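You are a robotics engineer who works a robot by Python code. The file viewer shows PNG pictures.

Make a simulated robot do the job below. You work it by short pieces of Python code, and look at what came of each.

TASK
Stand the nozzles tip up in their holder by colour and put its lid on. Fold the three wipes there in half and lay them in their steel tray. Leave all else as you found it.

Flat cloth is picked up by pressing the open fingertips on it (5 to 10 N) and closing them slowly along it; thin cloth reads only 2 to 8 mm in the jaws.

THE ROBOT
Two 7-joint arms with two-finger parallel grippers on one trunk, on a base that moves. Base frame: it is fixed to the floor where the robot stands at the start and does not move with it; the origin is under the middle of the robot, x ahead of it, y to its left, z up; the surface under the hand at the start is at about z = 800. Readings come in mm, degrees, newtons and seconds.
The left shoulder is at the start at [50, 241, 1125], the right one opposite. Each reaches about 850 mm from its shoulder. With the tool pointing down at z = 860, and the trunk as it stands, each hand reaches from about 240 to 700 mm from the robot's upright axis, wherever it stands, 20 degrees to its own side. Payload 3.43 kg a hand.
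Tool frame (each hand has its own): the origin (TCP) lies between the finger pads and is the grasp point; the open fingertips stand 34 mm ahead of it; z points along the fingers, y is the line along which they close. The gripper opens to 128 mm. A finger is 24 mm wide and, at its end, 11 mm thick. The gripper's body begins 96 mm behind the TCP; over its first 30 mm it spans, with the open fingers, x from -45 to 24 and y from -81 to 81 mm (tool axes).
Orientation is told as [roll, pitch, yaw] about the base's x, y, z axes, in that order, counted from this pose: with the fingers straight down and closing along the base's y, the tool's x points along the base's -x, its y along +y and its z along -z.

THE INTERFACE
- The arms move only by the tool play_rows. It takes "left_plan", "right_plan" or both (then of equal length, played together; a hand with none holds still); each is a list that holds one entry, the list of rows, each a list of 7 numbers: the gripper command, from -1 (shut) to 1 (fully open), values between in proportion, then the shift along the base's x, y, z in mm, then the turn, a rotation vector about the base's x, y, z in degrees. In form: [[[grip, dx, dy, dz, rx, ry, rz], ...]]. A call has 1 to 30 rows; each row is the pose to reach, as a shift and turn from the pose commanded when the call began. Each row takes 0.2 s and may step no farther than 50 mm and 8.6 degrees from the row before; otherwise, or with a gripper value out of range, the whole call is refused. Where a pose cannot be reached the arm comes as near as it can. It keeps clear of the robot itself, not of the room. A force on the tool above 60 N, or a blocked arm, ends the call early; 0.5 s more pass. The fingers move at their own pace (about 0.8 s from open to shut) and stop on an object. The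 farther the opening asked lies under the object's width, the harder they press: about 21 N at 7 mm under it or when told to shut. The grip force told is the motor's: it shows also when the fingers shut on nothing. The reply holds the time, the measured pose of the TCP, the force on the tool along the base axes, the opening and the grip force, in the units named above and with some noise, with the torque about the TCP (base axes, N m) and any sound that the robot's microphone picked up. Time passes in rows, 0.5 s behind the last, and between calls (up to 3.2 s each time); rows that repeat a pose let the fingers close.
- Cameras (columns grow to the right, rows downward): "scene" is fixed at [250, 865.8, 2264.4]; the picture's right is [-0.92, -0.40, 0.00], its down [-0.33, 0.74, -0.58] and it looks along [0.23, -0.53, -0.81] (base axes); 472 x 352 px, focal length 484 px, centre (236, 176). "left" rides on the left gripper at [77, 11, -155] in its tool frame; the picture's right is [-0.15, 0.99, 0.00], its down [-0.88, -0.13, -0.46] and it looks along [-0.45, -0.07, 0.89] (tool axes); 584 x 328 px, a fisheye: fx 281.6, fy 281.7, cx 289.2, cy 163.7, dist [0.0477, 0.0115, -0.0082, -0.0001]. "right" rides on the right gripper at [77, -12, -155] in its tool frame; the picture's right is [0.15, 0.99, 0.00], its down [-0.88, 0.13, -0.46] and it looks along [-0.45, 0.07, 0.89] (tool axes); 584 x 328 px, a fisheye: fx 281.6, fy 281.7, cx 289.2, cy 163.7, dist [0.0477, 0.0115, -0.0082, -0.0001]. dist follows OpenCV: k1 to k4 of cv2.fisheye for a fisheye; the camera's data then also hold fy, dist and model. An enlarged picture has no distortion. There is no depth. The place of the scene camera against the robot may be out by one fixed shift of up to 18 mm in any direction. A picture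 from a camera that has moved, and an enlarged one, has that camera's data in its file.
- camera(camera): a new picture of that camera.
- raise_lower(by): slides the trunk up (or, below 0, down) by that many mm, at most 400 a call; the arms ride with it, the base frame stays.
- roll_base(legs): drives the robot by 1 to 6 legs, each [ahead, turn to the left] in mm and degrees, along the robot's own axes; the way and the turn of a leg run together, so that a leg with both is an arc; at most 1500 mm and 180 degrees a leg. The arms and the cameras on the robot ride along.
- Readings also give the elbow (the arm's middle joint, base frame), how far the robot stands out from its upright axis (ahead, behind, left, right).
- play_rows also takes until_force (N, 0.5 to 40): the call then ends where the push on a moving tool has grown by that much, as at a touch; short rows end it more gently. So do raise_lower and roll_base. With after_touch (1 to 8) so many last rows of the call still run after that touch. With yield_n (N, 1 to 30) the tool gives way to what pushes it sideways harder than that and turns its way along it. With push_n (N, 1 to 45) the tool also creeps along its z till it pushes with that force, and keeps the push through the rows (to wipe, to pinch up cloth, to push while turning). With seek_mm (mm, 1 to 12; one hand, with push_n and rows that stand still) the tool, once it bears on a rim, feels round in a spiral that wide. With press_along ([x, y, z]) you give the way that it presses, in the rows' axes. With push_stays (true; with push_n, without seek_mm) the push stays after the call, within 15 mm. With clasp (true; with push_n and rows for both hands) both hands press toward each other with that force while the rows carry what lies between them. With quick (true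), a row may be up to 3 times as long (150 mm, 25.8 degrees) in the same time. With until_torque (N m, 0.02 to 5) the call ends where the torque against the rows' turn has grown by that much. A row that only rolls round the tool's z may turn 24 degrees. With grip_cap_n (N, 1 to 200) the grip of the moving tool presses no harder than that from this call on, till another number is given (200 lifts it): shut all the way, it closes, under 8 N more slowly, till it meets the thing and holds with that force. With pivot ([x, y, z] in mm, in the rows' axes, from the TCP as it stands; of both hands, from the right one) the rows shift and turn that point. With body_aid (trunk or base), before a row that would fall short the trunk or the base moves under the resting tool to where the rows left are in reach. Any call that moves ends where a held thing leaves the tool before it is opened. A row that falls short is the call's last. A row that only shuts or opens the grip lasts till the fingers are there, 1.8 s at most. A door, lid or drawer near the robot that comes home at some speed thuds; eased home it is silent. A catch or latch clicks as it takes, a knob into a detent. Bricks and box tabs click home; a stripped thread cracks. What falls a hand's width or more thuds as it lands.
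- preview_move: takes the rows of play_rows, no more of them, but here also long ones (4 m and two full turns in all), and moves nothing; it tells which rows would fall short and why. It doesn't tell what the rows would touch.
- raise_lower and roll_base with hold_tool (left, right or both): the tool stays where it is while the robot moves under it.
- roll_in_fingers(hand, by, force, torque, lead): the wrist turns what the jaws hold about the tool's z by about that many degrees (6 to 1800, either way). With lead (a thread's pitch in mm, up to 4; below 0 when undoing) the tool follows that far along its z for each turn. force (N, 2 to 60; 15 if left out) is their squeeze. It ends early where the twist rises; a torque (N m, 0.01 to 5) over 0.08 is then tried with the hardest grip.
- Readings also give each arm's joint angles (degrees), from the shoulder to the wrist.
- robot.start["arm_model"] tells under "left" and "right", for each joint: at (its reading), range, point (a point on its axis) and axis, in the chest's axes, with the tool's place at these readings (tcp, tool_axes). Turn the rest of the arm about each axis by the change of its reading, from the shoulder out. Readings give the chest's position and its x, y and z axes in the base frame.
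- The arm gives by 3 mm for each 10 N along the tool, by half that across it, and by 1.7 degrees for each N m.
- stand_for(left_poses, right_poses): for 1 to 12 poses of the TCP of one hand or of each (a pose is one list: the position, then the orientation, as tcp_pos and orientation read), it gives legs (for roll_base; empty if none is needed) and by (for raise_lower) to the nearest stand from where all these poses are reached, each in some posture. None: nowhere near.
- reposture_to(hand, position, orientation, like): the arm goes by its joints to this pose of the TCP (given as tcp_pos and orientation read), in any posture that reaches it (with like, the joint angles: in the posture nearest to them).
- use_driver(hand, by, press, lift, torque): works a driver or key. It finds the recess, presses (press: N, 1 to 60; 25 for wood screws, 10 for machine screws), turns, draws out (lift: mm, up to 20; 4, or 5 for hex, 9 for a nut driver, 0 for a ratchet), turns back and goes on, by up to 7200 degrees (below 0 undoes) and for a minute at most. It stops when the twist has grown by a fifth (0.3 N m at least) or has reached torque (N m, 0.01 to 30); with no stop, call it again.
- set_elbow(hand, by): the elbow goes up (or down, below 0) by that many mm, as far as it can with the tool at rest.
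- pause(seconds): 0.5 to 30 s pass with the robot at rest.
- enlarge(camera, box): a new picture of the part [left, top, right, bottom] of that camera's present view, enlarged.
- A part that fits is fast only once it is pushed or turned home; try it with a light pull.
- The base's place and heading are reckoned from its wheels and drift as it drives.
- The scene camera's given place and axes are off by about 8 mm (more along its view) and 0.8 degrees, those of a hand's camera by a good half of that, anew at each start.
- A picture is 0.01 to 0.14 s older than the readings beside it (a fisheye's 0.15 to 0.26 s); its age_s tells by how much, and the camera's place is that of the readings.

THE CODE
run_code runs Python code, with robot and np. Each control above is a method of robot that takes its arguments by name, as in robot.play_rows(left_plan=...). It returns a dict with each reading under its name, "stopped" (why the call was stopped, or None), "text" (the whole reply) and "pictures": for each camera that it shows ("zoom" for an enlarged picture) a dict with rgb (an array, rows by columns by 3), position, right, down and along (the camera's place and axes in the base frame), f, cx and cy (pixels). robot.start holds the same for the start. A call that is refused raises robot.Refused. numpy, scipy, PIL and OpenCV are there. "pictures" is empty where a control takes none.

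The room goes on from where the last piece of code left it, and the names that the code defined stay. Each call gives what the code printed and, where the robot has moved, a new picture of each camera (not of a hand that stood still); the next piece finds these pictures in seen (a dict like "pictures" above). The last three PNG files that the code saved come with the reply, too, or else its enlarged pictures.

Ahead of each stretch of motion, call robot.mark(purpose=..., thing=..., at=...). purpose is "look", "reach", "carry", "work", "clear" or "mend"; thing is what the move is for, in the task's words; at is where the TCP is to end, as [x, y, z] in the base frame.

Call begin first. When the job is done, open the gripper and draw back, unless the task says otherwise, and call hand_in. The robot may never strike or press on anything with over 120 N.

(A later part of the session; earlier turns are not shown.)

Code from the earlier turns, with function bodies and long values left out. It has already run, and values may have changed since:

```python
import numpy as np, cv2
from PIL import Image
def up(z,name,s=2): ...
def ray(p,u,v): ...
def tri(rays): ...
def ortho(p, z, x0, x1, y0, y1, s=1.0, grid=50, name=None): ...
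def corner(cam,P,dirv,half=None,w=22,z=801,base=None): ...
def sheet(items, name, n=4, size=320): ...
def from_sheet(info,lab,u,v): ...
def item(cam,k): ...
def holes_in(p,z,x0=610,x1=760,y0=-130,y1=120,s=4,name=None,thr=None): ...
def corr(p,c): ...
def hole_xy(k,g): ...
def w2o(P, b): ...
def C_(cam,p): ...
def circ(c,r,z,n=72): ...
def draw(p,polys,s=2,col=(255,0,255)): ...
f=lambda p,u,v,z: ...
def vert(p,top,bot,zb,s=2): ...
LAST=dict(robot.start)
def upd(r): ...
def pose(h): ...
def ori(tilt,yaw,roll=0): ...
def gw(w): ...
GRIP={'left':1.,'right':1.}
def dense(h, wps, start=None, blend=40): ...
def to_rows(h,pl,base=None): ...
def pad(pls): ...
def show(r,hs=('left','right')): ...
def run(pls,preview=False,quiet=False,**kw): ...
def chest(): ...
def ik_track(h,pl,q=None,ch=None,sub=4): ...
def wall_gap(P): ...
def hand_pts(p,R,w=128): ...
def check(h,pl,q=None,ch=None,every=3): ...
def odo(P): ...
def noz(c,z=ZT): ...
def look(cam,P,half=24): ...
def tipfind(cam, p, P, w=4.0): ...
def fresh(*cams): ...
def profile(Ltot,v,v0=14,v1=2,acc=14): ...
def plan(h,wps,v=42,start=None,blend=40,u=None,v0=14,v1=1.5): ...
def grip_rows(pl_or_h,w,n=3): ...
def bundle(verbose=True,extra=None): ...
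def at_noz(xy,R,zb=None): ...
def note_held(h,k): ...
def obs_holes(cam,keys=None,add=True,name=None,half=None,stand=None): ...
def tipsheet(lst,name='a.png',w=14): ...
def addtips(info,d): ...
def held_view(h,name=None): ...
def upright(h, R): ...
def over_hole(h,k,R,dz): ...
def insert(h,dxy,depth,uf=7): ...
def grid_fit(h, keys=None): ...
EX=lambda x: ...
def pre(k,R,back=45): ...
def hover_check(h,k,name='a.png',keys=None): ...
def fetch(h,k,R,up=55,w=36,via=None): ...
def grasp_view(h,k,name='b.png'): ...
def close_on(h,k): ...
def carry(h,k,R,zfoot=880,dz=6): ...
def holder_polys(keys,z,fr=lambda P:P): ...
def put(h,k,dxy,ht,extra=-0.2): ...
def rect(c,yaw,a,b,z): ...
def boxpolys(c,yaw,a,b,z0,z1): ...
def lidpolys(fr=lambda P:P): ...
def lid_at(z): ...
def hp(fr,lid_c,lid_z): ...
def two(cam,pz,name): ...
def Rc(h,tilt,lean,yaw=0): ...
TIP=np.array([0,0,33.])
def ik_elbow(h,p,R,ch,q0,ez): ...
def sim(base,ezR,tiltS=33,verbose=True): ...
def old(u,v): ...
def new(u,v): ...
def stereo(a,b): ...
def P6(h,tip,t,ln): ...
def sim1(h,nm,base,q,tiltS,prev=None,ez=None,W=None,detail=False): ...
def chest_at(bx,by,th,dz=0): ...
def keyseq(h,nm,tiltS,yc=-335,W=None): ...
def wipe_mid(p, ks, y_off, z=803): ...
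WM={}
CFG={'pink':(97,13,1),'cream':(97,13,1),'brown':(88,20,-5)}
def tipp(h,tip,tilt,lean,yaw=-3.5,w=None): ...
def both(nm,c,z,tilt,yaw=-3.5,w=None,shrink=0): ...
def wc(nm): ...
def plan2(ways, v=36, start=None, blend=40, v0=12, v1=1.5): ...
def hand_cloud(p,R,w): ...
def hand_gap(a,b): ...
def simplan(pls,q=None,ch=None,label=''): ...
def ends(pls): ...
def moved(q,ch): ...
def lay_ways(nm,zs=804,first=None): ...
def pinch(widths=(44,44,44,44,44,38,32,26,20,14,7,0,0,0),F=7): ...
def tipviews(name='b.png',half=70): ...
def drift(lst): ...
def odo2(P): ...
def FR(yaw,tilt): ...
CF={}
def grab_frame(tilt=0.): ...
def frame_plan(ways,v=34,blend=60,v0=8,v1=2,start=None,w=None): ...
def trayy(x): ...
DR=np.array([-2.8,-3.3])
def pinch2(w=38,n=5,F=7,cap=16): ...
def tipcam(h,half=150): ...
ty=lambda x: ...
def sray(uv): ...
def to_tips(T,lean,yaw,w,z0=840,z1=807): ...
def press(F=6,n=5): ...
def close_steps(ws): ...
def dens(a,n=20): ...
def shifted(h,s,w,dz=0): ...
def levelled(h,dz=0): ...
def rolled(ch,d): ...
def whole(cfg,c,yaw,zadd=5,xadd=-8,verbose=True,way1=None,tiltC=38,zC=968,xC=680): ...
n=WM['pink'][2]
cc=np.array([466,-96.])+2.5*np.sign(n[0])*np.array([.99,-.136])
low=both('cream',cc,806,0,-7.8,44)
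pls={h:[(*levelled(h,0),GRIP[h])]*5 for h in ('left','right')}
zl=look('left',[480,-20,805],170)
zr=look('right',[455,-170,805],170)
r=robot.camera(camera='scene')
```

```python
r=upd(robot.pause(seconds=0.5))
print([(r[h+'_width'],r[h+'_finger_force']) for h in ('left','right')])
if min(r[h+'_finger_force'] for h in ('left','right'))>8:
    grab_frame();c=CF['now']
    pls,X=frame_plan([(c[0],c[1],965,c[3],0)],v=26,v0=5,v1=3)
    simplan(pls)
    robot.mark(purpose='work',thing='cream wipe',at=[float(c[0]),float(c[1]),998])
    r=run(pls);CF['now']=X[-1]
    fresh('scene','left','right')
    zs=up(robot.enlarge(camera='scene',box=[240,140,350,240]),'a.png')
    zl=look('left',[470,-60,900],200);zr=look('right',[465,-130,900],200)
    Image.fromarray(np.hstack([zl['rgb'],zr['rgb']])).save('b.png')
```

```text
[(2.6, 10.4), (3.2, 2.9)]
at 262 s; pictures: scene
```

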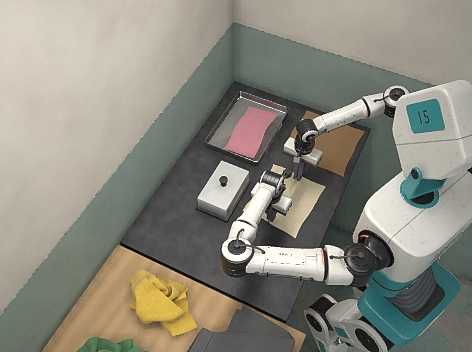

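```python
robot.mark(purpose='work',thing='cream wipe',at=[468,-96,836])
pls={h:[(pose(h)[0]+[0,0,dz],pose(h)[1],gw(w)) for dz,w in [(-0.3,8.5),(-0.6,8.5),(-0.9,0),(-0.6,0),(-0.3,0)]] for h in ('left','right')}
r=run(pls)
tipviews(half=90)
```

```text
stopped: None | t 264.4
  left [483.4, 9.0, 836.8] [-0.3, 7.3, 81.8] F [-0.3, 0.2, 3.8] w 2.6 gf 14.1 elbow [476.0, 335.0, 1121.0] q [89.0, 49.3, -99.8, 113.3, -94.2, 73.3, -6.6]
  right [455.1, -198.1, 835.9] [0.3, 0.5, -97.9] F [-0.3, 0.8, 2.7] w 2.6 gf 15.1 elbow [215.0, -369.0, 1143.0] q [93.9, 11.0, -106.2, 78.8, -83.0, 75.1, -42.9]
    left joints allow a turn about the tool's z of: [160.0, -180.0]
    right joints allow a turn about the tool's z of: [220.0, -130.0]
    robot x, y, heading: [24.7, 41.3, -26.9]
    chest position: [26.1, 45.3, 1128.3]
at 264 s; pictures: scene, b.png
```

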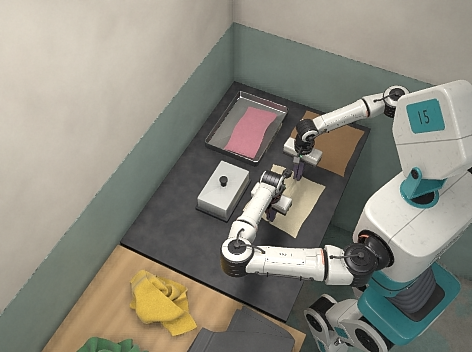

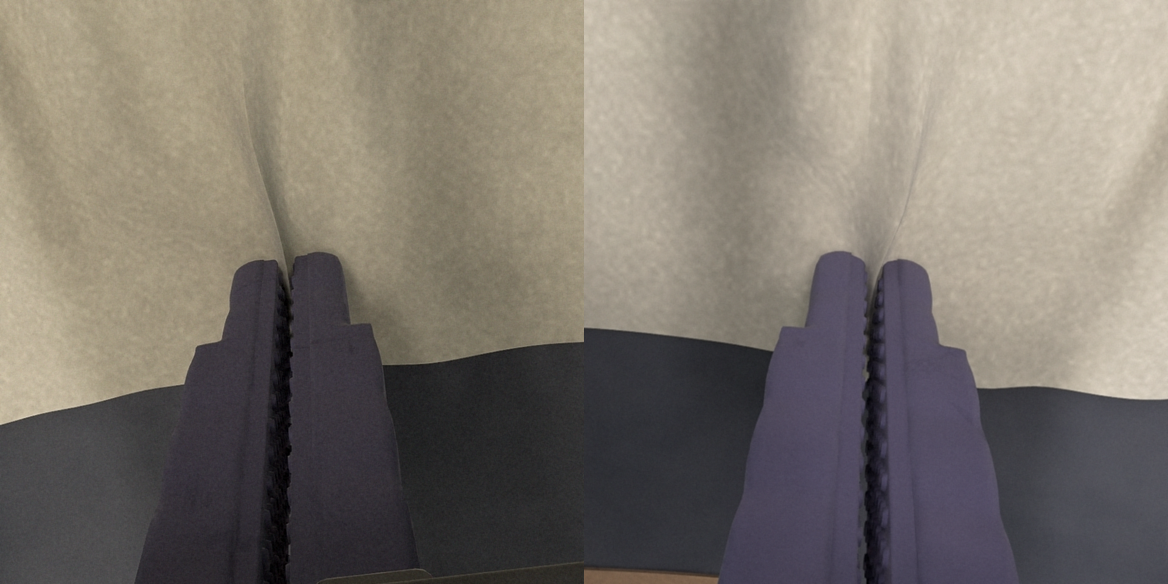

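```python
grab_frame();c=CF['now']
pls,X=frame_plan([(c[0],c[1],960,c[3],0)],v=26,v0=5,v1=3)
simplan(pls)
robot.mark(purpose='work',thing='cream wipe',at=[float(c[0]),float(c[1]),993])
r=run(pls);CF['now']=X[-1]
fresh('scene','left','right')
zs=up(robot.enlarge(camera='scene',box=[250,140,340,240]),'a.png')
zl=look('left',[470,-60,900],160);zr=look('right',[465,-130,900],160)
Image.fromarray(np.hstack([zl['rgb'],zr['rgb']])).save('b.png')
```

```text
frame [469.14 -96.51 803.48  -7.77   0.  ]
 left 10 rows err 0.3 elbow gap 833 (row 0) end [ 470.  336. 1185.] hand gap 484 qmin [  90.   49. -100.  111.  -94.   74.   -8.] qmax [105.  50. -90. 114. -76.  90.  -7.]
 right 10 rows err 0.2 elbow gap 115 (row 3) end [ 202. -364. 1220.] hand gap 303 qmin [  94.   11. -106.   77.  -83.   76.  -45.] qmax [108.  12. -97.  80. -72.  90. -43.]
    hands apart 29
stopped: None | t 266.9
  left [483.5, 8.6, 992.4] [-0.3, 7.3, 81.7] F [-1.0, -1.3, -0.9] w 2.6 gf 14.3 elbow [470.0, 336.0, 1184.0] q [104.9, 48.9, -89.5, 111.3, -75.9, 90.0, -7.6]
  right [454.5, -197.7, 991.5] [0.3, 0.6, -97.9] F [-0.6, 0.9, 0.2] w 2.6 gf 14.6 elbow [202.0, -365.0, 1216.0] q [107.2, 11.7, -96.6, 76.9, -72.7, 90.4, -45.0]
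    left joints allow a turn about the tool's z of: [160.0, -180.0]
    right joints allow a turn about the tool's z of: [240.0, -120.0]
    robot x, y, heading: [24.7, 41.3, -26.9]
    chest position: [26.4, 45.2, 1127.5]
at 268 s; pictures: scene, right, left, a.png, b.png
```

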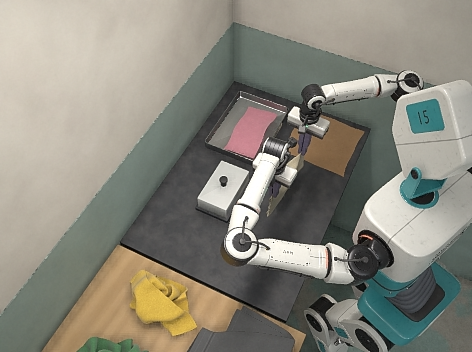

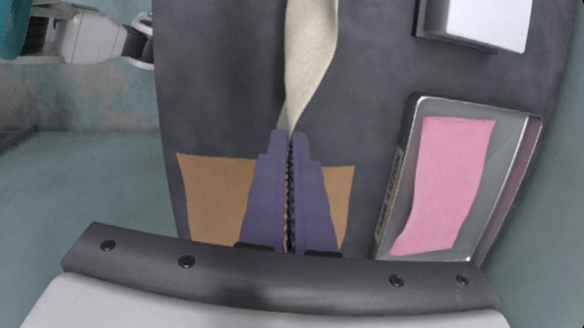

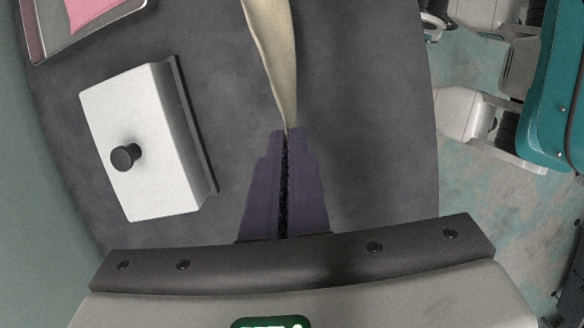

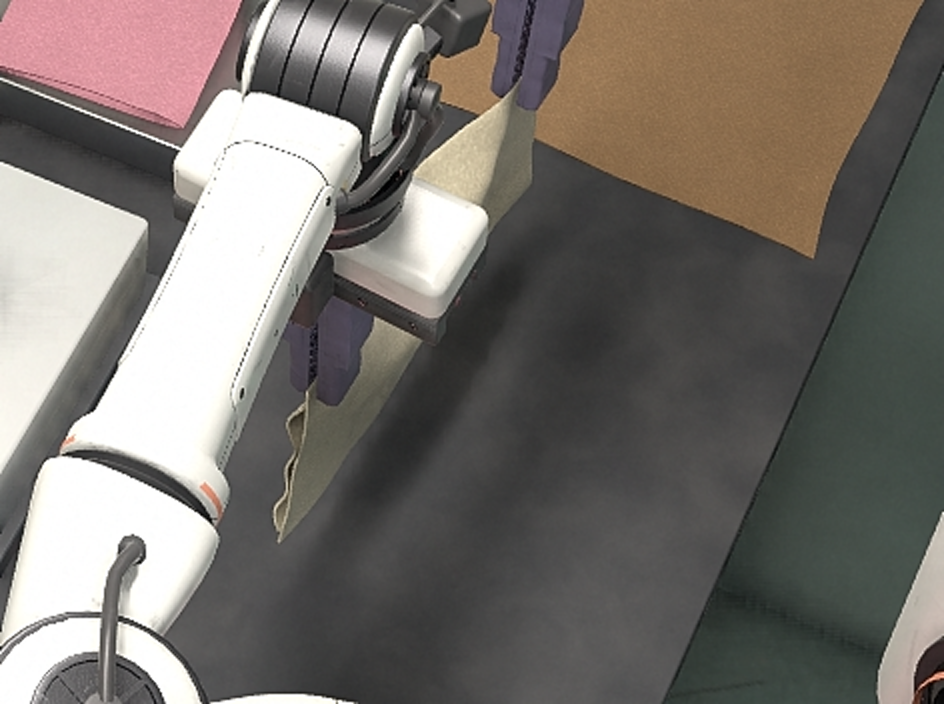

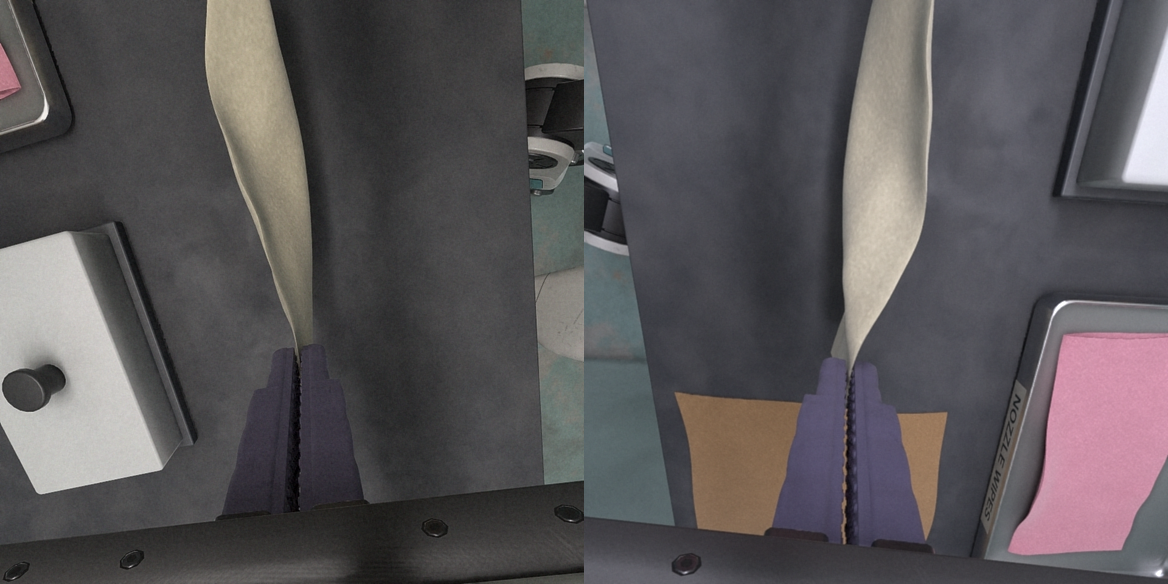

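```python
f=chest()[1][:,0]*95
pls,X=frame_plan([(545,-225,1000,-6,10),(680,trayy(770)-f[1],968,-2.6,38)],v=30,v0=6)
print(len(X));simplan(pls);pv=run(pls,preview=True)
if 'every row' in pv['text']:
    robot.mark(purpose='carry',thing='cream wipe',at=[745,-343,995])
    r=run(pls);CF['now']=X[-1]
    if r['stopped'] is None:
        r=upd(robot.roll_base(legs=[[95,0]]));show(r,['left','right'])
fresh('scene','left','right')
zs=up(robot.enlarge(camera='scene',box=[196,76,306,170]),'a.png')
```

```text
16
 left 16 rows err 0.2 elbow gap 635 (row 15) end [ 468.  138. 1196.] hand gap 292 qmin [ 104.   12. -103.   70. -112.   74.  -10.] qmax [107.  48. -89. 111. -76.  90.  -5.]
 right 16 rows err 0.3 elbow gap 102 (row 10) end [ 210. -375. 1159.] hand gap 112 qmin [ 96.  12. -97.  39. -86.  55. -88.] qmax [108.  15. -93.  76. -73.  90. -46.]
    hands apart 29
16 rows: every row is in reach
stopped: None | t 271.4
  left [664.4, -194.7, 994.5] [-38.4, 5.6, 82.4] F [1.0, -0.7, 1.6] w 2.6 gf 13.9 elbow [468.0, 138.0, 1194.0] q [103.3, 11.7, -102.1, 69.9, -112.0, 73.7, -5.3]
  right [655.8, -403.6, 993.1] [38.2, 0.6, -92.4] F [-2.0, -0.2, -0.5] w 2.6 gf 15.0 elbow [211.1, -373.0, 1159.0] q [96.0, 12.2, -93.2, 38.2, -85.2, 55.3, -88.6]
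    left joints allow a turn about the tool's z of: [170.0, -200.0]
    right joints allow a turn about the tool's z of: [260.0, -80.0]
    robot x, y, heading: [24.7, 41.3, -26.9]
    chest position: [26.4, 45.3, 1127.8]
stopped: None | t 273.1
  left [748.0, -236.9, 994.3] [-38.4, 5.6, 82.4] F [0.1, 0.4, 1.5] w 2.6 gf 14.5 elbow [552.0, 96.0, 1194.0] q [103.3, 11.8, -102.1, 69.9, -112.0, 73.7, -5.3]
  right [738.9, -446.6, 993.6] [38.2, 0.6, -92.5] F [0.2, -1.4, 0.3] w 2.6 gf 15.0 elbow [295.0, -416.0, 1159.0] q [96.0, 12.2, -93.2, 38.2, -85.2, 55.3, -88.5]
    robot x, y, heading: [109.7, 4.9, -27.2]
    chest position: [109.7, 2.6, 1127.8]
at 274 s; pictures: scene, right, left, a.png
```

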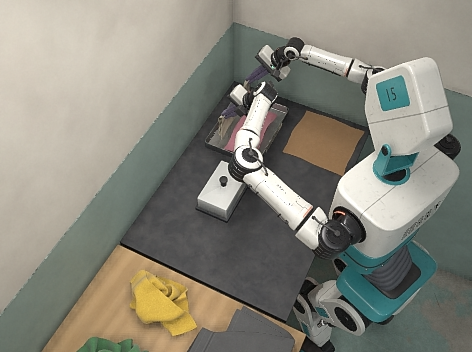

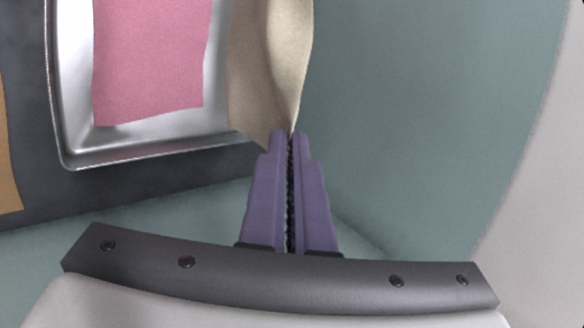

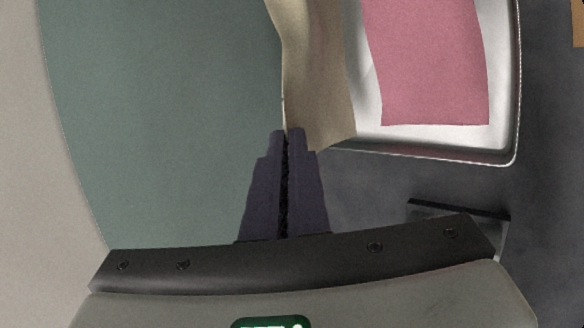

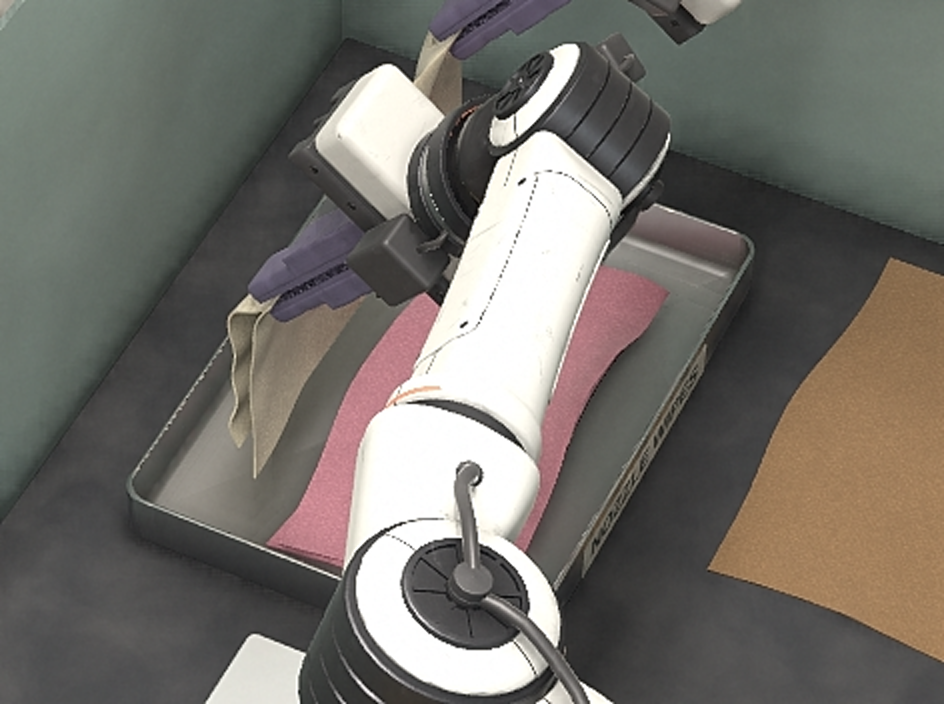

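```python
zl=look('left',[720,-270,810],200);zr=look('right',[715,-420,810],200)
Image.fromarray(np.hstack([ortho(C_('left',zl),806,590,860,-350,-160,s=3,grid=50),ortho(C_('right',zr),806,590,860,-530,-340,s=3,grid=50)])).save('b.png')
Image.fromarray(np.hstack([zl['rgb'],zr['rgb']])).save('c.png')
grab_frame(38)
```

```text
frame [ 763.64 -344.67  968.11   -2.42   38.  ]
at 275 s; pictures: b.png, c.png
```

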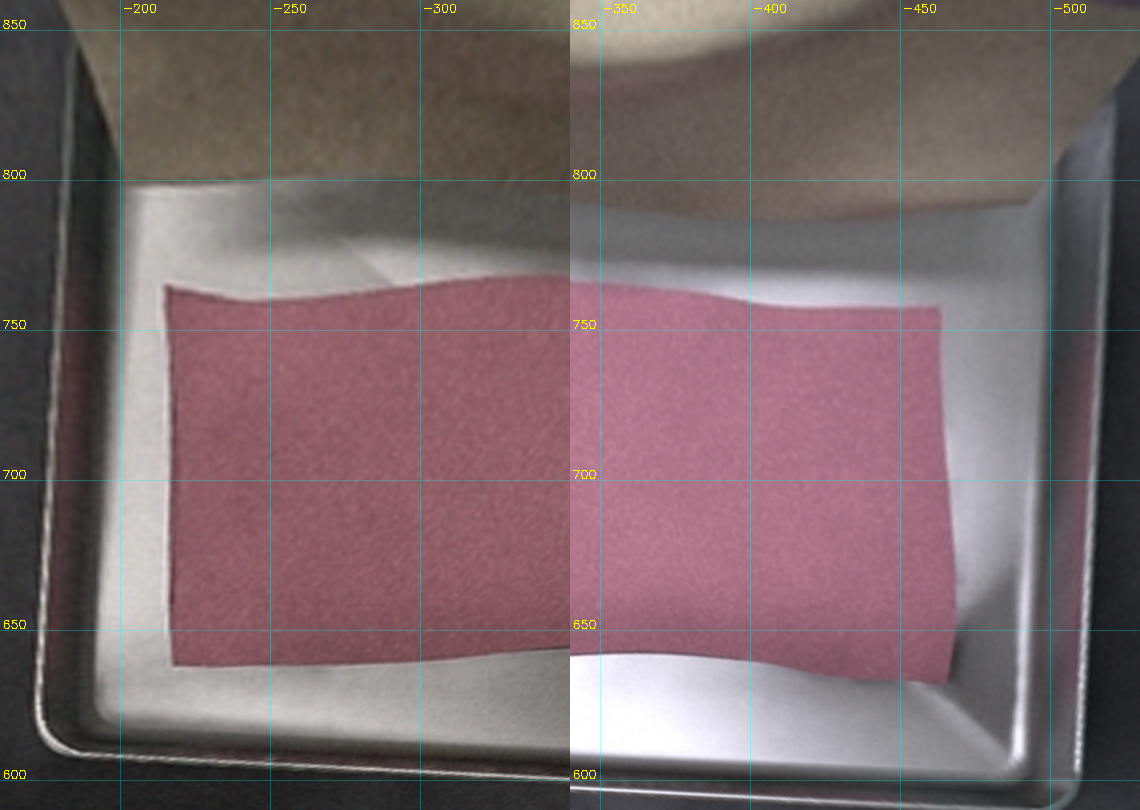

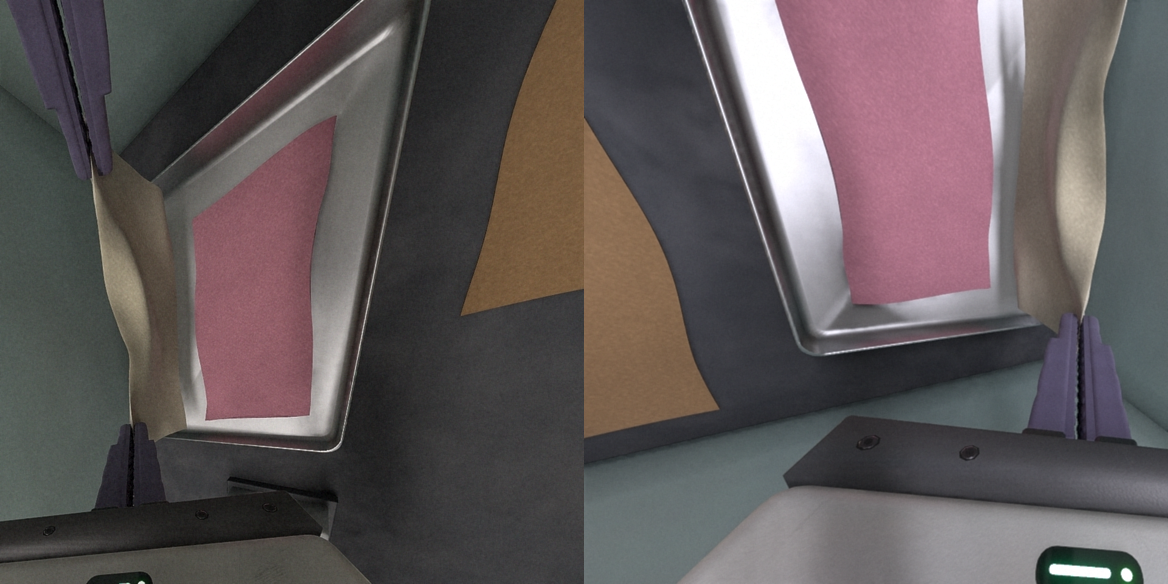

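```python
Lc=C_('left',zl);Rcm=C_('right',zr)
print('bottom right corner',tri([ray(Lc,160,185),ray(Rcm,435,307)]))
W=[(765,-343,925,37),(745,-342.5,910,34),(661,-340,824,22)]
pls,X=frame_plan([(x,y,z,-2.0,t) for x,y,z,t in W],v=15,blend=15,v0=6,v1=2)
print(len(X));simplan(pls);pv=run(pls,preview=True)
G=[wall_gap(t[1])[0]-62 for t in ik_track('right',pls['right'])]
if 'every row' in pv['text'] and min(G)>20:
    robot.mark(purpose='carry',thing='cream wipe',at=[649,-340,855])
    r=run(pls);CF['now']=X[-1]
fresh('scene','left','right')
zs=up(robot.enlarge(camera='scene',box=[196,76,306,170]),'a.png')
zl=look('left',[700,-280,810],160);zr=look('right',[700,-410,810],160)
Image.fromarray(np.hstack([zl['rgb'],zr['rgb']])).save('c.png')
```

```text
bottom right corner (array([ 751.82, -456.87,  889.14]), [np.float64(0.5873576058623762), np.float64(0.5873576058622602)])
16
 left 16 rows err 0.2 elbow gap 595 (row 3) end [ 559.   96. 1133.] hand gap 253 qmin [  92.   12. -104.   70. -114.   71.   -5.] qmax [ 103.   13. -102.   78. -109.   73.    5.]
 right 16 rows err 0.2 elbow gap 30 (row 15) end [ 259. -458. 1120.] hand gap 71 qmin [  89.   11. -101.   37.  -88.   53.  -90.] qmax [ 96.  22. -93.  57. -85.  59. -79.]
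    hands apart 31
16 rows: every row is in reach
stopped: None | t 279.4
  left [652.8, -232.7, 854.3] [-22.3, 6.9, 84.7] F [0.2, 0.1, 2.7] w 2.6 gf 13.9 elbow [560.0, 96.0, 1131.0] q [91.4, 12.5, -102.6, 78.6, -109.4, 71.8, 4.9]
  right [645.0, -442.6, 853.7] [22.1, 0.6, -92.4] F [-0.7, -0.1, 0.5] w 2.6 gf 14.6 elbow [260.0, -459.0, 1119.0] q [88.9, 22.4, -99.9, 57.2, -88.8, 58.9, -79.0]
    left joints allow a turn about the tool's z of: [180.0, -190.0]
    right joints allow a turn about the tool's z of: [250.0, -90.0]
    robot x, y, heading: [110.0, 4.7, -27.2]
    chest position: [110.3, 2.3, 1127.8]
at 279 s; pictures: scene, right, left, a.png, c.png
```

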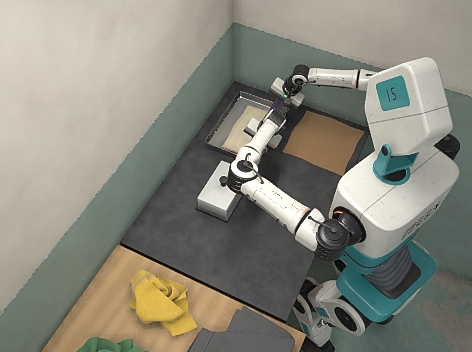

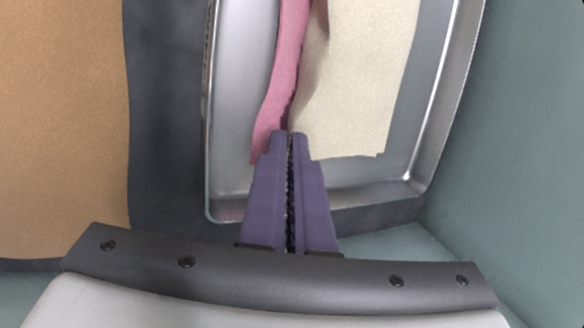

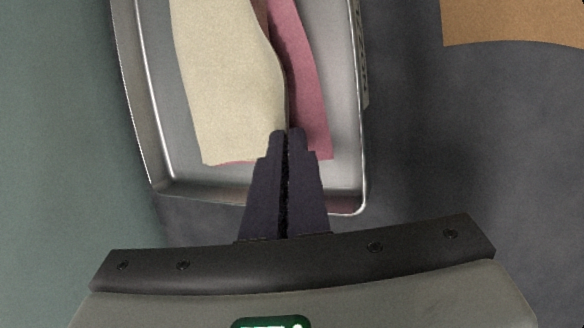

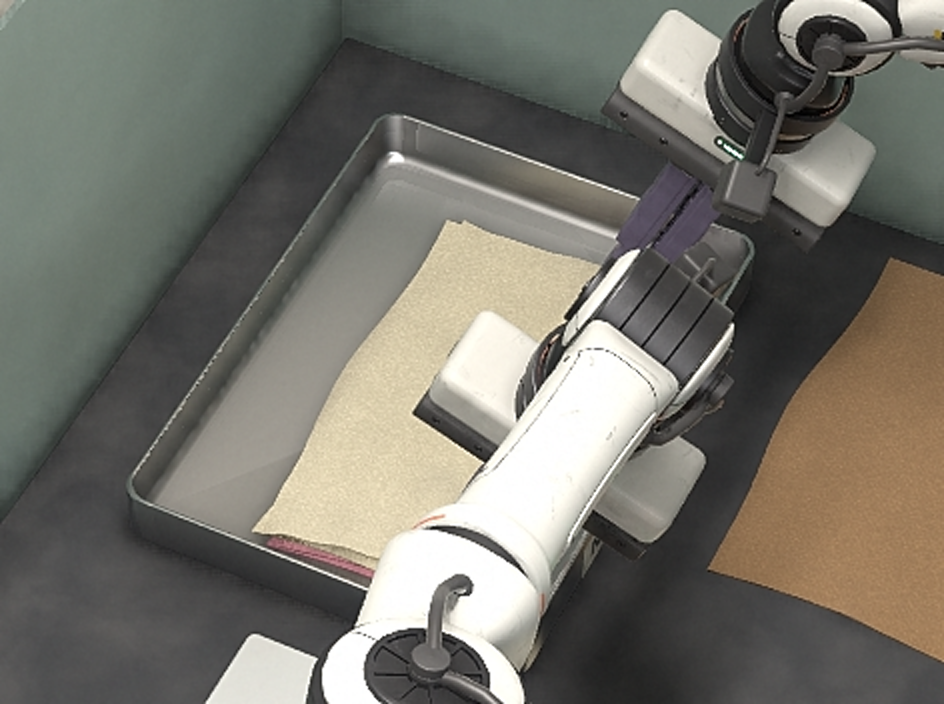

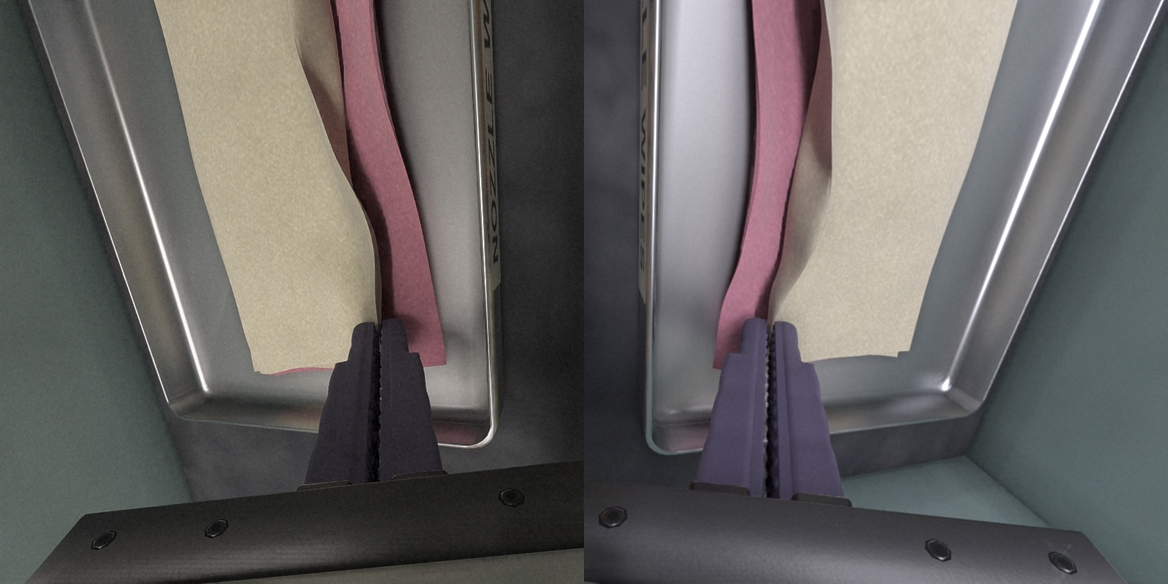

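```python
n=CF['now']
p1,X1=frame_plan([n+[0,0,3,0,0]],v=1,v0=1,v1=1,w=27)
p1={h:[p1[h][-1]]*3 for h in p1}
p2,X2=frame_plan([n+[-14,0,38,0,0],n+[-12,12,105,-2,-6]],v=24,v0=6,blend=20,start=n+[0,0,3,0,0],w=27)
pls={h:p1[h]+p2[h] for h in p1}
print(len(pls['left']));simplan(pls)
G=[wall_gap(t[1])[0]-62 for t in ik_track('right',pls['right'])]
if min(G)>18:
    robot.mark(purpose='clear',thing='cream wipe',at=[640,-328,960])
    r=run(pls);CF['now']=X2[-1]
fresh('scene','left','right')
zs=up(robot.enlarge(camera='scene',box=[196,76,306,170]),'a.png')
zl=look('left',[700,-280,810],160);zr=look('right',[700,-410,810],160)
Image.fromarray(np.hstack([zl['rgb'],zr['rgb']])).save('c.png')
```

```text
11
 left 11 rows err 0.3 elbow gap 597 (row 0) end [ 561.  115. 1180.] hand gap 253 qmin [  92.   13. -102.   78. -109.   72.   -5.] qmax [100.  16. -94.  82. -96.  82.   5.]
 right 11 rows err 0.3 elbow gap 17 (row 5) end [ 267. -447. 1175.] hand gap 71 qmin [  89.   20. -100.   55.  -89.   59.  -79.] qmax [100.  26. -98.  63. -83.  76. -77.]
    hands apart 31
at 279 s; pictures: a.png, c.png
```

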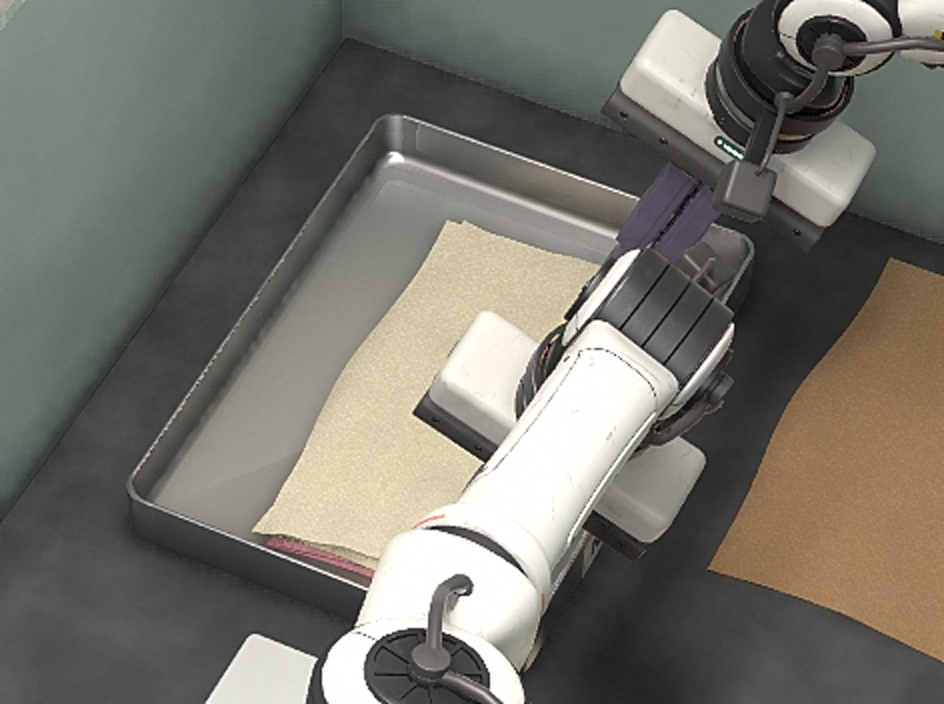

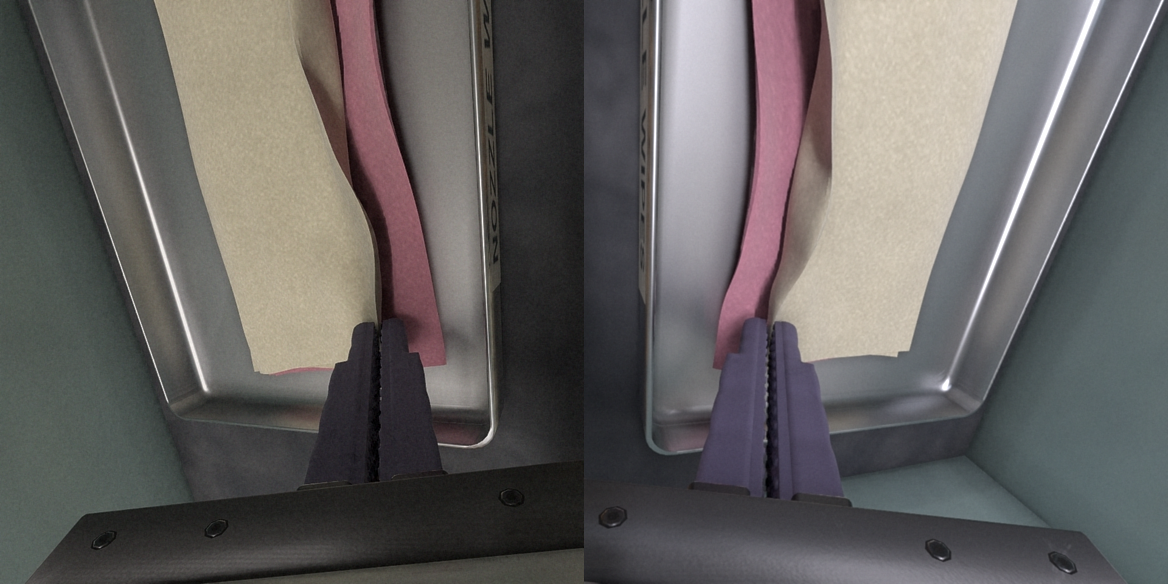

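```python
p2,X2=frame_plan([n+[-14,2,38,0,-7],n+[-12,12,105,-2,-10]],v=24,v0=6,blend=20,start=n+[0,0,3,0,0],w=27)
pls={h:p1[h]+p2[h] for h in p1}
print(len(pls['left']));simplan(pls)
G=[wall_gap(t[1])[0]-62 for t in ik_track('right',pls['right'])]
if min(G)>22:
    robot.mark(purpose='clear',thing='cream wipe',at=[642,-328,961])
    r=run(pls);CF['now']=X2[-1]
fresh('scene','left','right')
zs=up(robot.enlarge(camera='scene',box=[196,76,306,170]),'a.png')
zl=look('left',[700,-280,810],160);zr=look('right',[700,-410,810],160)
Image.fromarray(np.hstack([zl['rgb'],zr['rgb']])).save('c.png')
```

```text
11
 left 11 rows err 0.2 elbow gap 597 (row 0) end [ 561.  111. 1176.] hand gap 253 qmin [  92.   13. -102.   74. -109.   72.   -9.] qmax [ 99.  15. -93.  79. -92.  83.   5.]
 right 11 rows err 0.1 elbow gap 28 (row 0) end [ 285. -426. 1174.] hand gap 71 qmin [  89.   15. -100.   46.  -89.   59.  -82.] qmax [ 99.  23. -98.  58. -81.  80. -79.]
    hands apart 31
stopped: None | t 282.0
  left [649.5, -221.0, 961.7] [-12.5, 7.2, 83.9] F [0.7, -1.6, -0.4] w 26.6 gf 0.1 elbow [561.0, 111.0, 1176.0] q [99.2, 15.1, -92.7, 73.8, -92.5, 83.0, -9.0]
  right [634.1, -429.7, 961.8] [12.4, 0.5, -94.3] F [0.2, -0.1, 0.4] w 26.6 gf 0.1 elbow [283.0, -428.0, 1174.0] q [99.2, 15.1, -97.0, 46.4, -81.7, 80.5, -81.9]
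    left joints allow a turn about the tool's z of: [160.0, -180.0]
    right joints allow a turn about the tool's z of: [260.0, -90.0]
    robot x, y, heading: [110.0, 4.7, -27.2]
    chest position: [110.2, 2.3, 1127.8]
at 282 s; pictures: scene, right, left, a.png, c.png
```

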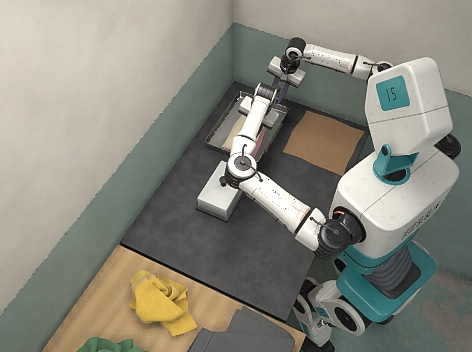

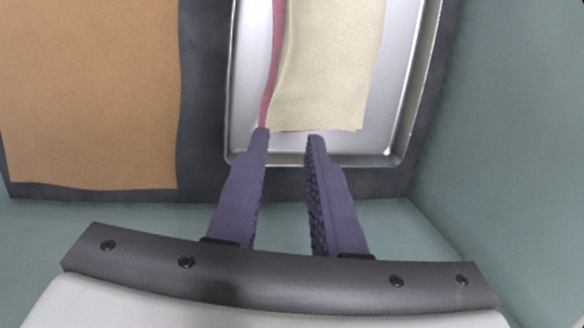

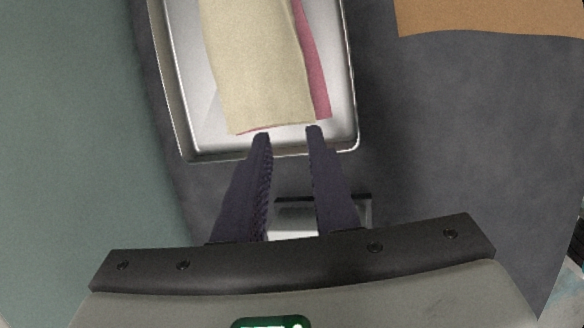

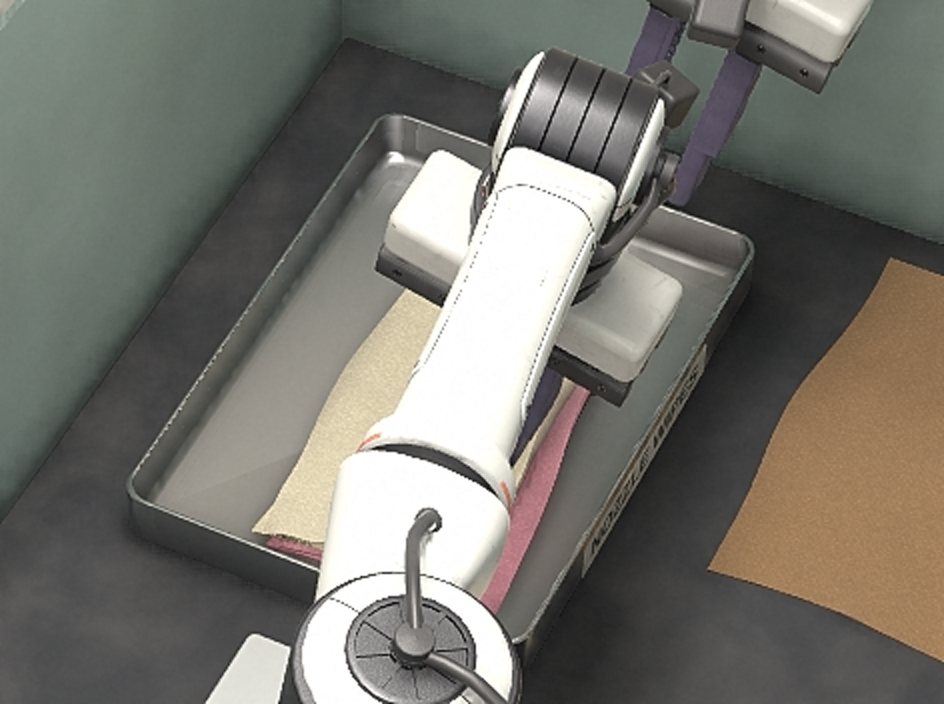

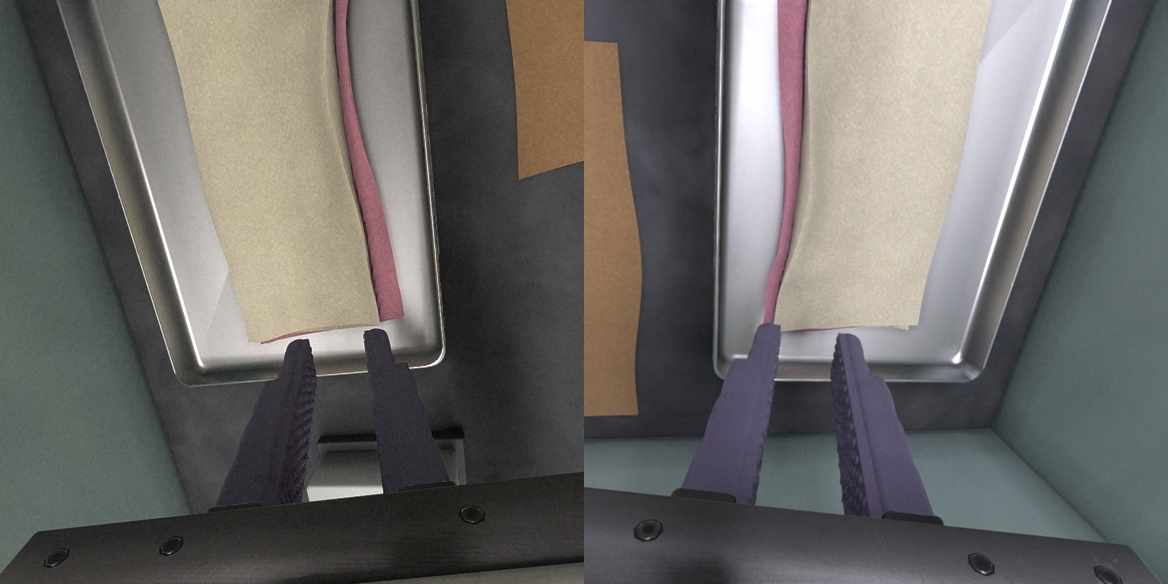

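```python
CF_save=dict(CF)
def whole2(cfg,c,yaw,back=95,fwd=95,way1=(520,-380,985,-3,12),endC=(680,968,38),zadd=10):
    CFG['t']=cfg;ch0=chest();ch=rolled(ch0,-back);f0=ch0[1][:,0]*back
    st={h:(pose(h)[0]-f0*[1,1,0],pose(h)[1]) for h in ('left','right')}
    hov=both('t',c,845,0,yaw,44);low=both('t',c,803,0,yaw,44)
    pls=plan2([hov,low],v=30,start=st);q=simplan(pls,ch=ch,label='approach')
    T={h:low[h][0]+low[h][1]@TIP for h in low};cc=(T['left']+T['right'])/2;R=FR(yaw,0)
    CF['rel']={h:(R.T@(low[h][0]-cc),R.T@low[h][1]) for h in T};st=[*cc,yaw,0]
    f=ch[1][:,0]*fwd
    pl,X=frame_plan([(cc[0],cc[1],960,yaw,0),way1,(765-f[0],-343-f[1],endC[1],-2.6,endC[2])],start=st,w=0)
    q=simplan(pl,q=q,ch=ch,label='carry')
    st=X[-1]+[f[0],f[1],0,0,0]
    W=[(760,-343,930,37),(740,-342.5,915,34),(658,-340,830,22)]
    pl,X=frame_plan([(x,y,z,-2,t) for x,y,z,t in W],start=st,v=15,blend=15,w=0)
    simplan(pl,q=q,ch=rolled(ch,fwd),label='lay')
cb=wc('brown')+DR;print(cb,WM['brown'])
for cfg in [(88,20,-5),(94,16,-5),(98,14,-6)]:
    print(cfg);whole2(cfg,cb,-3.5)
CF.update(CF_save)
```

```text
[ 417.56 -408.4 ] (array([ 417.87, -404.95]), array([0.06, 1.  ]), array([ 1.  , -0.06]))
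(88, 20, -5)
approach left 12 rows err 0.3 elbow gap 566 (row 11) end [ 439.   70. 1088.] hand gap 201 qmin [ 83.  -2. -94.  66. -96.  64.  -8.] qmax [ 99.  14. -91.  74. -92.  82.   3.]
approach right 12 rows err 0.2 elbow gap 23 (row 8) end [ 119. -458. 1131.] hand gap 25 qmin [  92.   17. -105.   48.  -87.   78.  -85.] qmax [ 99.  36. -97.  65. -82.  83. -81.]
    hands apart 23
carry left 19 rows err 0.1 elbow gap 566 (row 0) end [ 483.  184. 1175.] hand gap 201 qmin [  84.   -2.  -98.   66. -116.   63.   -6.] qmax [101.  21. -85.  78. -88.  78.   3.]
carry right 19 rows err 0.2 elbow gap 22 (row 2) end [ 213. -368. 1167.] hand gap 25 qmin [  93.   11. -105.   45.  -93.   55.  -88.] qmax [106.  36. -97.  66. -83.  92. -76.]
    hands apart 23
lay left 15 rows err 0.2 elbow gap 640 (row 2) end [ 571.  139. 1118.] hand gap 279 qmin [  89.   21. -100.   79. -119.   61.   -5.] qmax [  99.   21.  -98.   87. -115.   63.    6.]
lay right 15 rows err 0.2 elbow gap 34 (row 14) end [ 265. -454. 1133.] hand gap 104 qmin [  92.   11. -104.   45.  -95.   53.  -76.] qmax [ 97.  21. -97.  63. -93.  60. -68.]
    hands apart 23
(94, 16, -5)
approach left 12 rows err 0.2 elbow gap 554 (row 11) end [ 432.   58. 1094.] hand gap 193 qmin [ 84.  -4. -94.  63. -94.  68.  -8.] qmax [ 99.  14. -92.  74. -92.  83.   2.]
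approach right 12 rows err 0.2 elbow gap 23 (row 8) end [ 119. -458. 1131.] hand gap 19 qmin [  92.   17. -105.   48.  -87.   78.  -86.] qmax [ 99.  36. -97.  64. -82.  83. -82.]
    hands apart 22
carry left 19 rows err 0.3 elbow gap 554 (row 0) end [ 479.  172. 1183.] hand gap 193 qmin [  85.   -4.  -99.   61. -115.   67.   -7.] qmax [102.  18. -86.  76. -87.  82.   2.]
carry right 19 rows err 0.2 elbow gap 22 (row 2) end [ 212. -368. 1167.] hand gap 19 qmin [  93.   11. -105.   44.  -93.   55.  -89.] qmax [106.  36. -97.  65. -83.  92. -77.]
    hands apart 22
lay left 15 rows err 0.2 elbow gap 628 (row 2) end [ 569.  127. 1125.] hand gap 272 qmin [  90.   18. -101.   77. -117.   65.   -5.] qmax [ 101.   19.  -99.   85. -113.   66.    7.]
lay right 15 rows err 0.2 elbow gap 33 (row 14) end [ 263. -455. 1132.] hand gap 98 qmin [  92.   12. -104.   44.  -95.   53.  -77.] qmax [ 97.  21. -97.  63. -93.  60. -69.]
    hands apart 22
(98, 14, -6)
approach left 12 rows err 0.2 elbow gap 548 (row 11) end [ 429.   53. 1096.] hand gap 191 qmin [ 84.  -6. -94.  61. -93.  70.  -8.] qmax [ 99.  14. -92.  74. -91.  83.   1.]
approach right 12 rows err 0.2 elbow gap 23 (row 8) end [ 120. -458. 1131.] hand gap 17 qmin [  92.   17. -106.   48.  -88.   78.  -85.] qmax [ 99.  36. -97.  64. -82.  82. -82.]
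    hands apart 20
carry left 19 rows err 0.3 elbow gap 549 (row 0) end [ 478.  167. 1186.] hand gap 191 qmin [  85.   -5. -100.   59. -114.   68.   -7.] qmax [103.  17. -86.  76. -86.  84.   1.]
carry right 19 rows err 0.2 elbow gap 22 (row 2) end [ 212. -368. 1167.] hand gap 17 qmin [  93.   11. -106.   44.  -93.   55.  -89.] qmax [106.  36. -97.  65. -83.  92. -77.]
    hands apart 20
lay left 15 rows err 0.2 elbow gap 623 (row 2) end [ 567.  122. 1128.] hand gap 269 qmin [  91.   17. -101.   76. -116.   67.   -4.] qmax [ 101.   18. -100.   85. -112.   68.    7.]
lay right 15 rows err 0.2 elbow gap 33 (row 14) end [ 264. -455. 1133.] hand gap 97 qmin [  92.   11. -104.   44.  -95.   53.  -76.] qmax [ 97.  21. -98.  63. -94.  60. -69.]
    hands apart 20
at 282 s; pictures: none, as the robot has not moved
```

```python
u=WM['brown'][1]
for back in (120,135):
    print(back);whole2((98,13,-5),cb+6*u,-3.5,back=back,fwd=back,way1=(510,-350,985,-3,12))
CF.update(CF_save)
print({k:v for k,v in LAST.items() if 'stand' in k or 'out' in k})
```

```text
120
approach left 11 rows err 0.3 elbow gap 547 (row 10) end [ 398.   53. 1096.] hand gap 193 qmin [ 84.  -8. -94.  52. -92.  71.  -8.] qmax [ 99.  14. -91.  73. -90.  83.  -4.]
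approach right 11 rows err 0.2 elbow gap 50 (row 7) end [ 121. -430. 1125.] hand gap 21 qmin [  90.   16. -104.   48.  -86.   79.  -91.] qmax [ 99.  31. -97.  54. -82.  83. -82.]
    hands apart 21
carry left 18 rows err 0.3 elbow gap 548 (row 0) end [ 454.  174. 1187.] hand gap 193 qmin [  85.   -8. -100.   53. -114.   69.   -8.] qmax [103.  16. -86.  75. -85.  85.  -5.]
carry right 18 rows err 0.3 elbow gap 49 (row 2) end [ 190. -357. 1167.] hand gap 21 qmin [  91.   11. -104.   43.  -92.   55.  -92.] qmax [105.  31. -97.  54. -83.  92. -78.]
    hands apart 21
lay left 15 rows err 0.2 elbow gap 618 (row 2) end [ 566.  117. 1129.] hand gap 266 qmin [  91.   16. -102.   75. -116.   68.   -4.] qmax [ 101.   17. -100.   84. -112.   69.    6.]
lay right 15 rows err 0.2 elbow gap 32 (row 14) end [ 263. -456. 1132.] hand gap 94 qmin [  92.   12. -104.   44.  -94.   53.  -78.] qmax [ 97.  22. -97.  62. -92.  60. -70.]
    hands apart 21
135
approach left 11 rows err 0.3 elbow gap 543 (row 10) end [ 376.   50. 1095.] hand gap 193 qmin [ 84. -11. -93.  46. -92.  72. -10.] qmax [ 99.  14. -91.  73. -89.  83.  -7.]
approach right 11 rows err 0.2 elbow gap 69 (row 7) end [ 124. -411. 1121.] hand gap 21 qmin [  89.   16. -104.   45.  -85.   79.  -95.] qmax [ 99.  27. -97.  49. -82.  83. -82.]
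    hands apart 21
carry left 18 rows err 0.3 elbow gap 544 (row 0) end [ 441.  181. 1188.] hand gap 193 qmin [  85.  -10. -100.   46. -114.   69.  -11.] qmax [103.  16. -86.  75. -85.  85.  -5.]
carry right 18 rows err 0.2 elbow gap 69 (row 2) end [ 176. -350. 1168.] hand gap 21 qmin [  90.   11. -104.   38.  -91.   55.  -96.] qmax [104.  27. -97.  47. -83.  93. -78.]
    hands apart 21
lay left 15 rows err 0.2 elbow gap 618 (row 2) end [ 566.  117. 1130.] hand gap 266 qmin [  91.   16. -102.   75. -116.   67.   -4.] qmax [ 102.   17. -101.   84. -111.   69.    7.]
lay right 15 rows err 0.2 elbow gap 33 (row 14) end [ 263. -456. 1134.] hand gap 94 qmin [  92.   12. -105.   44.  -94.   53.  -78.] qmax [ 97.  22. -98.  62. -92.  59. -70.]
    hands apart 21
{'stands out': [710.0, 280.0, 370.0, 370.0], "left joints allow a turn about the tool's z of": [160.0, -180.0], "right joints allow a turn about the tool's z of": [260.0, -90.0]}
at 282 s; pictures: none, as the robot has not moved
```

```python
robot.mark(purpose='reach',thing='brown wipe',at=[418,-402,880])
r=upd(robot.roll_base(legs=[[-120,0]]));show(r,['left','right'])
fresh('scene','left','right')
zl=look('left',[430,-340,803],200);zr=look('right',[430,-440,803],200)
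Image.fromarray(np.hstack([ortho(C_('left',zl),803,260,600,-420,-240,s=2.5,grid=50),ortho(C_('right',zr),803,260,600,-590,-240,s=2.5,grid=50)])).save('b.png')
zs=up(robot.enlarge(camera='scene',box=[196,76,306,170]),'a.png')
drift([(c,k) for c in ('left','right') for k in ('bFL','bFR','bNL','bNR')])
```

```text
stopped: None | t 283.5
  left [543.1, -164.3, 961.9] [-12.6, 7.2, 84.0] F [1.4, 0.2, -0.4] w 26.6 gf 0.1 elbow [454.0, 167.0, 1176.0] q [99.2, 15.1, -92.7, 73.8, -92.5, 83.0, -8.9]
  right [527.8, -373.4, 961.8] [12.4, 0.5, -94.2] F [-0.5, 1.4, 1.4] w 26.6 gf 0.1 elbow [177.0, -372.0, 1174.0] q [99.2, 15.1, -97.0, 46.4, -81.7, 80.5, -81.9]
    robot x, y, heading: [3.7, 57.1, -27.0]
    chest position: [3.1, 57.8, 1127.9]
right bFL [-3.3 -4.2]
right bFR [-12.9 -17.2]
right bNL [-4.9 -2.2]
right bNR [-7.7 -2. ]
at 284 s; pictures: scene, right, left, b.png, a.png
```

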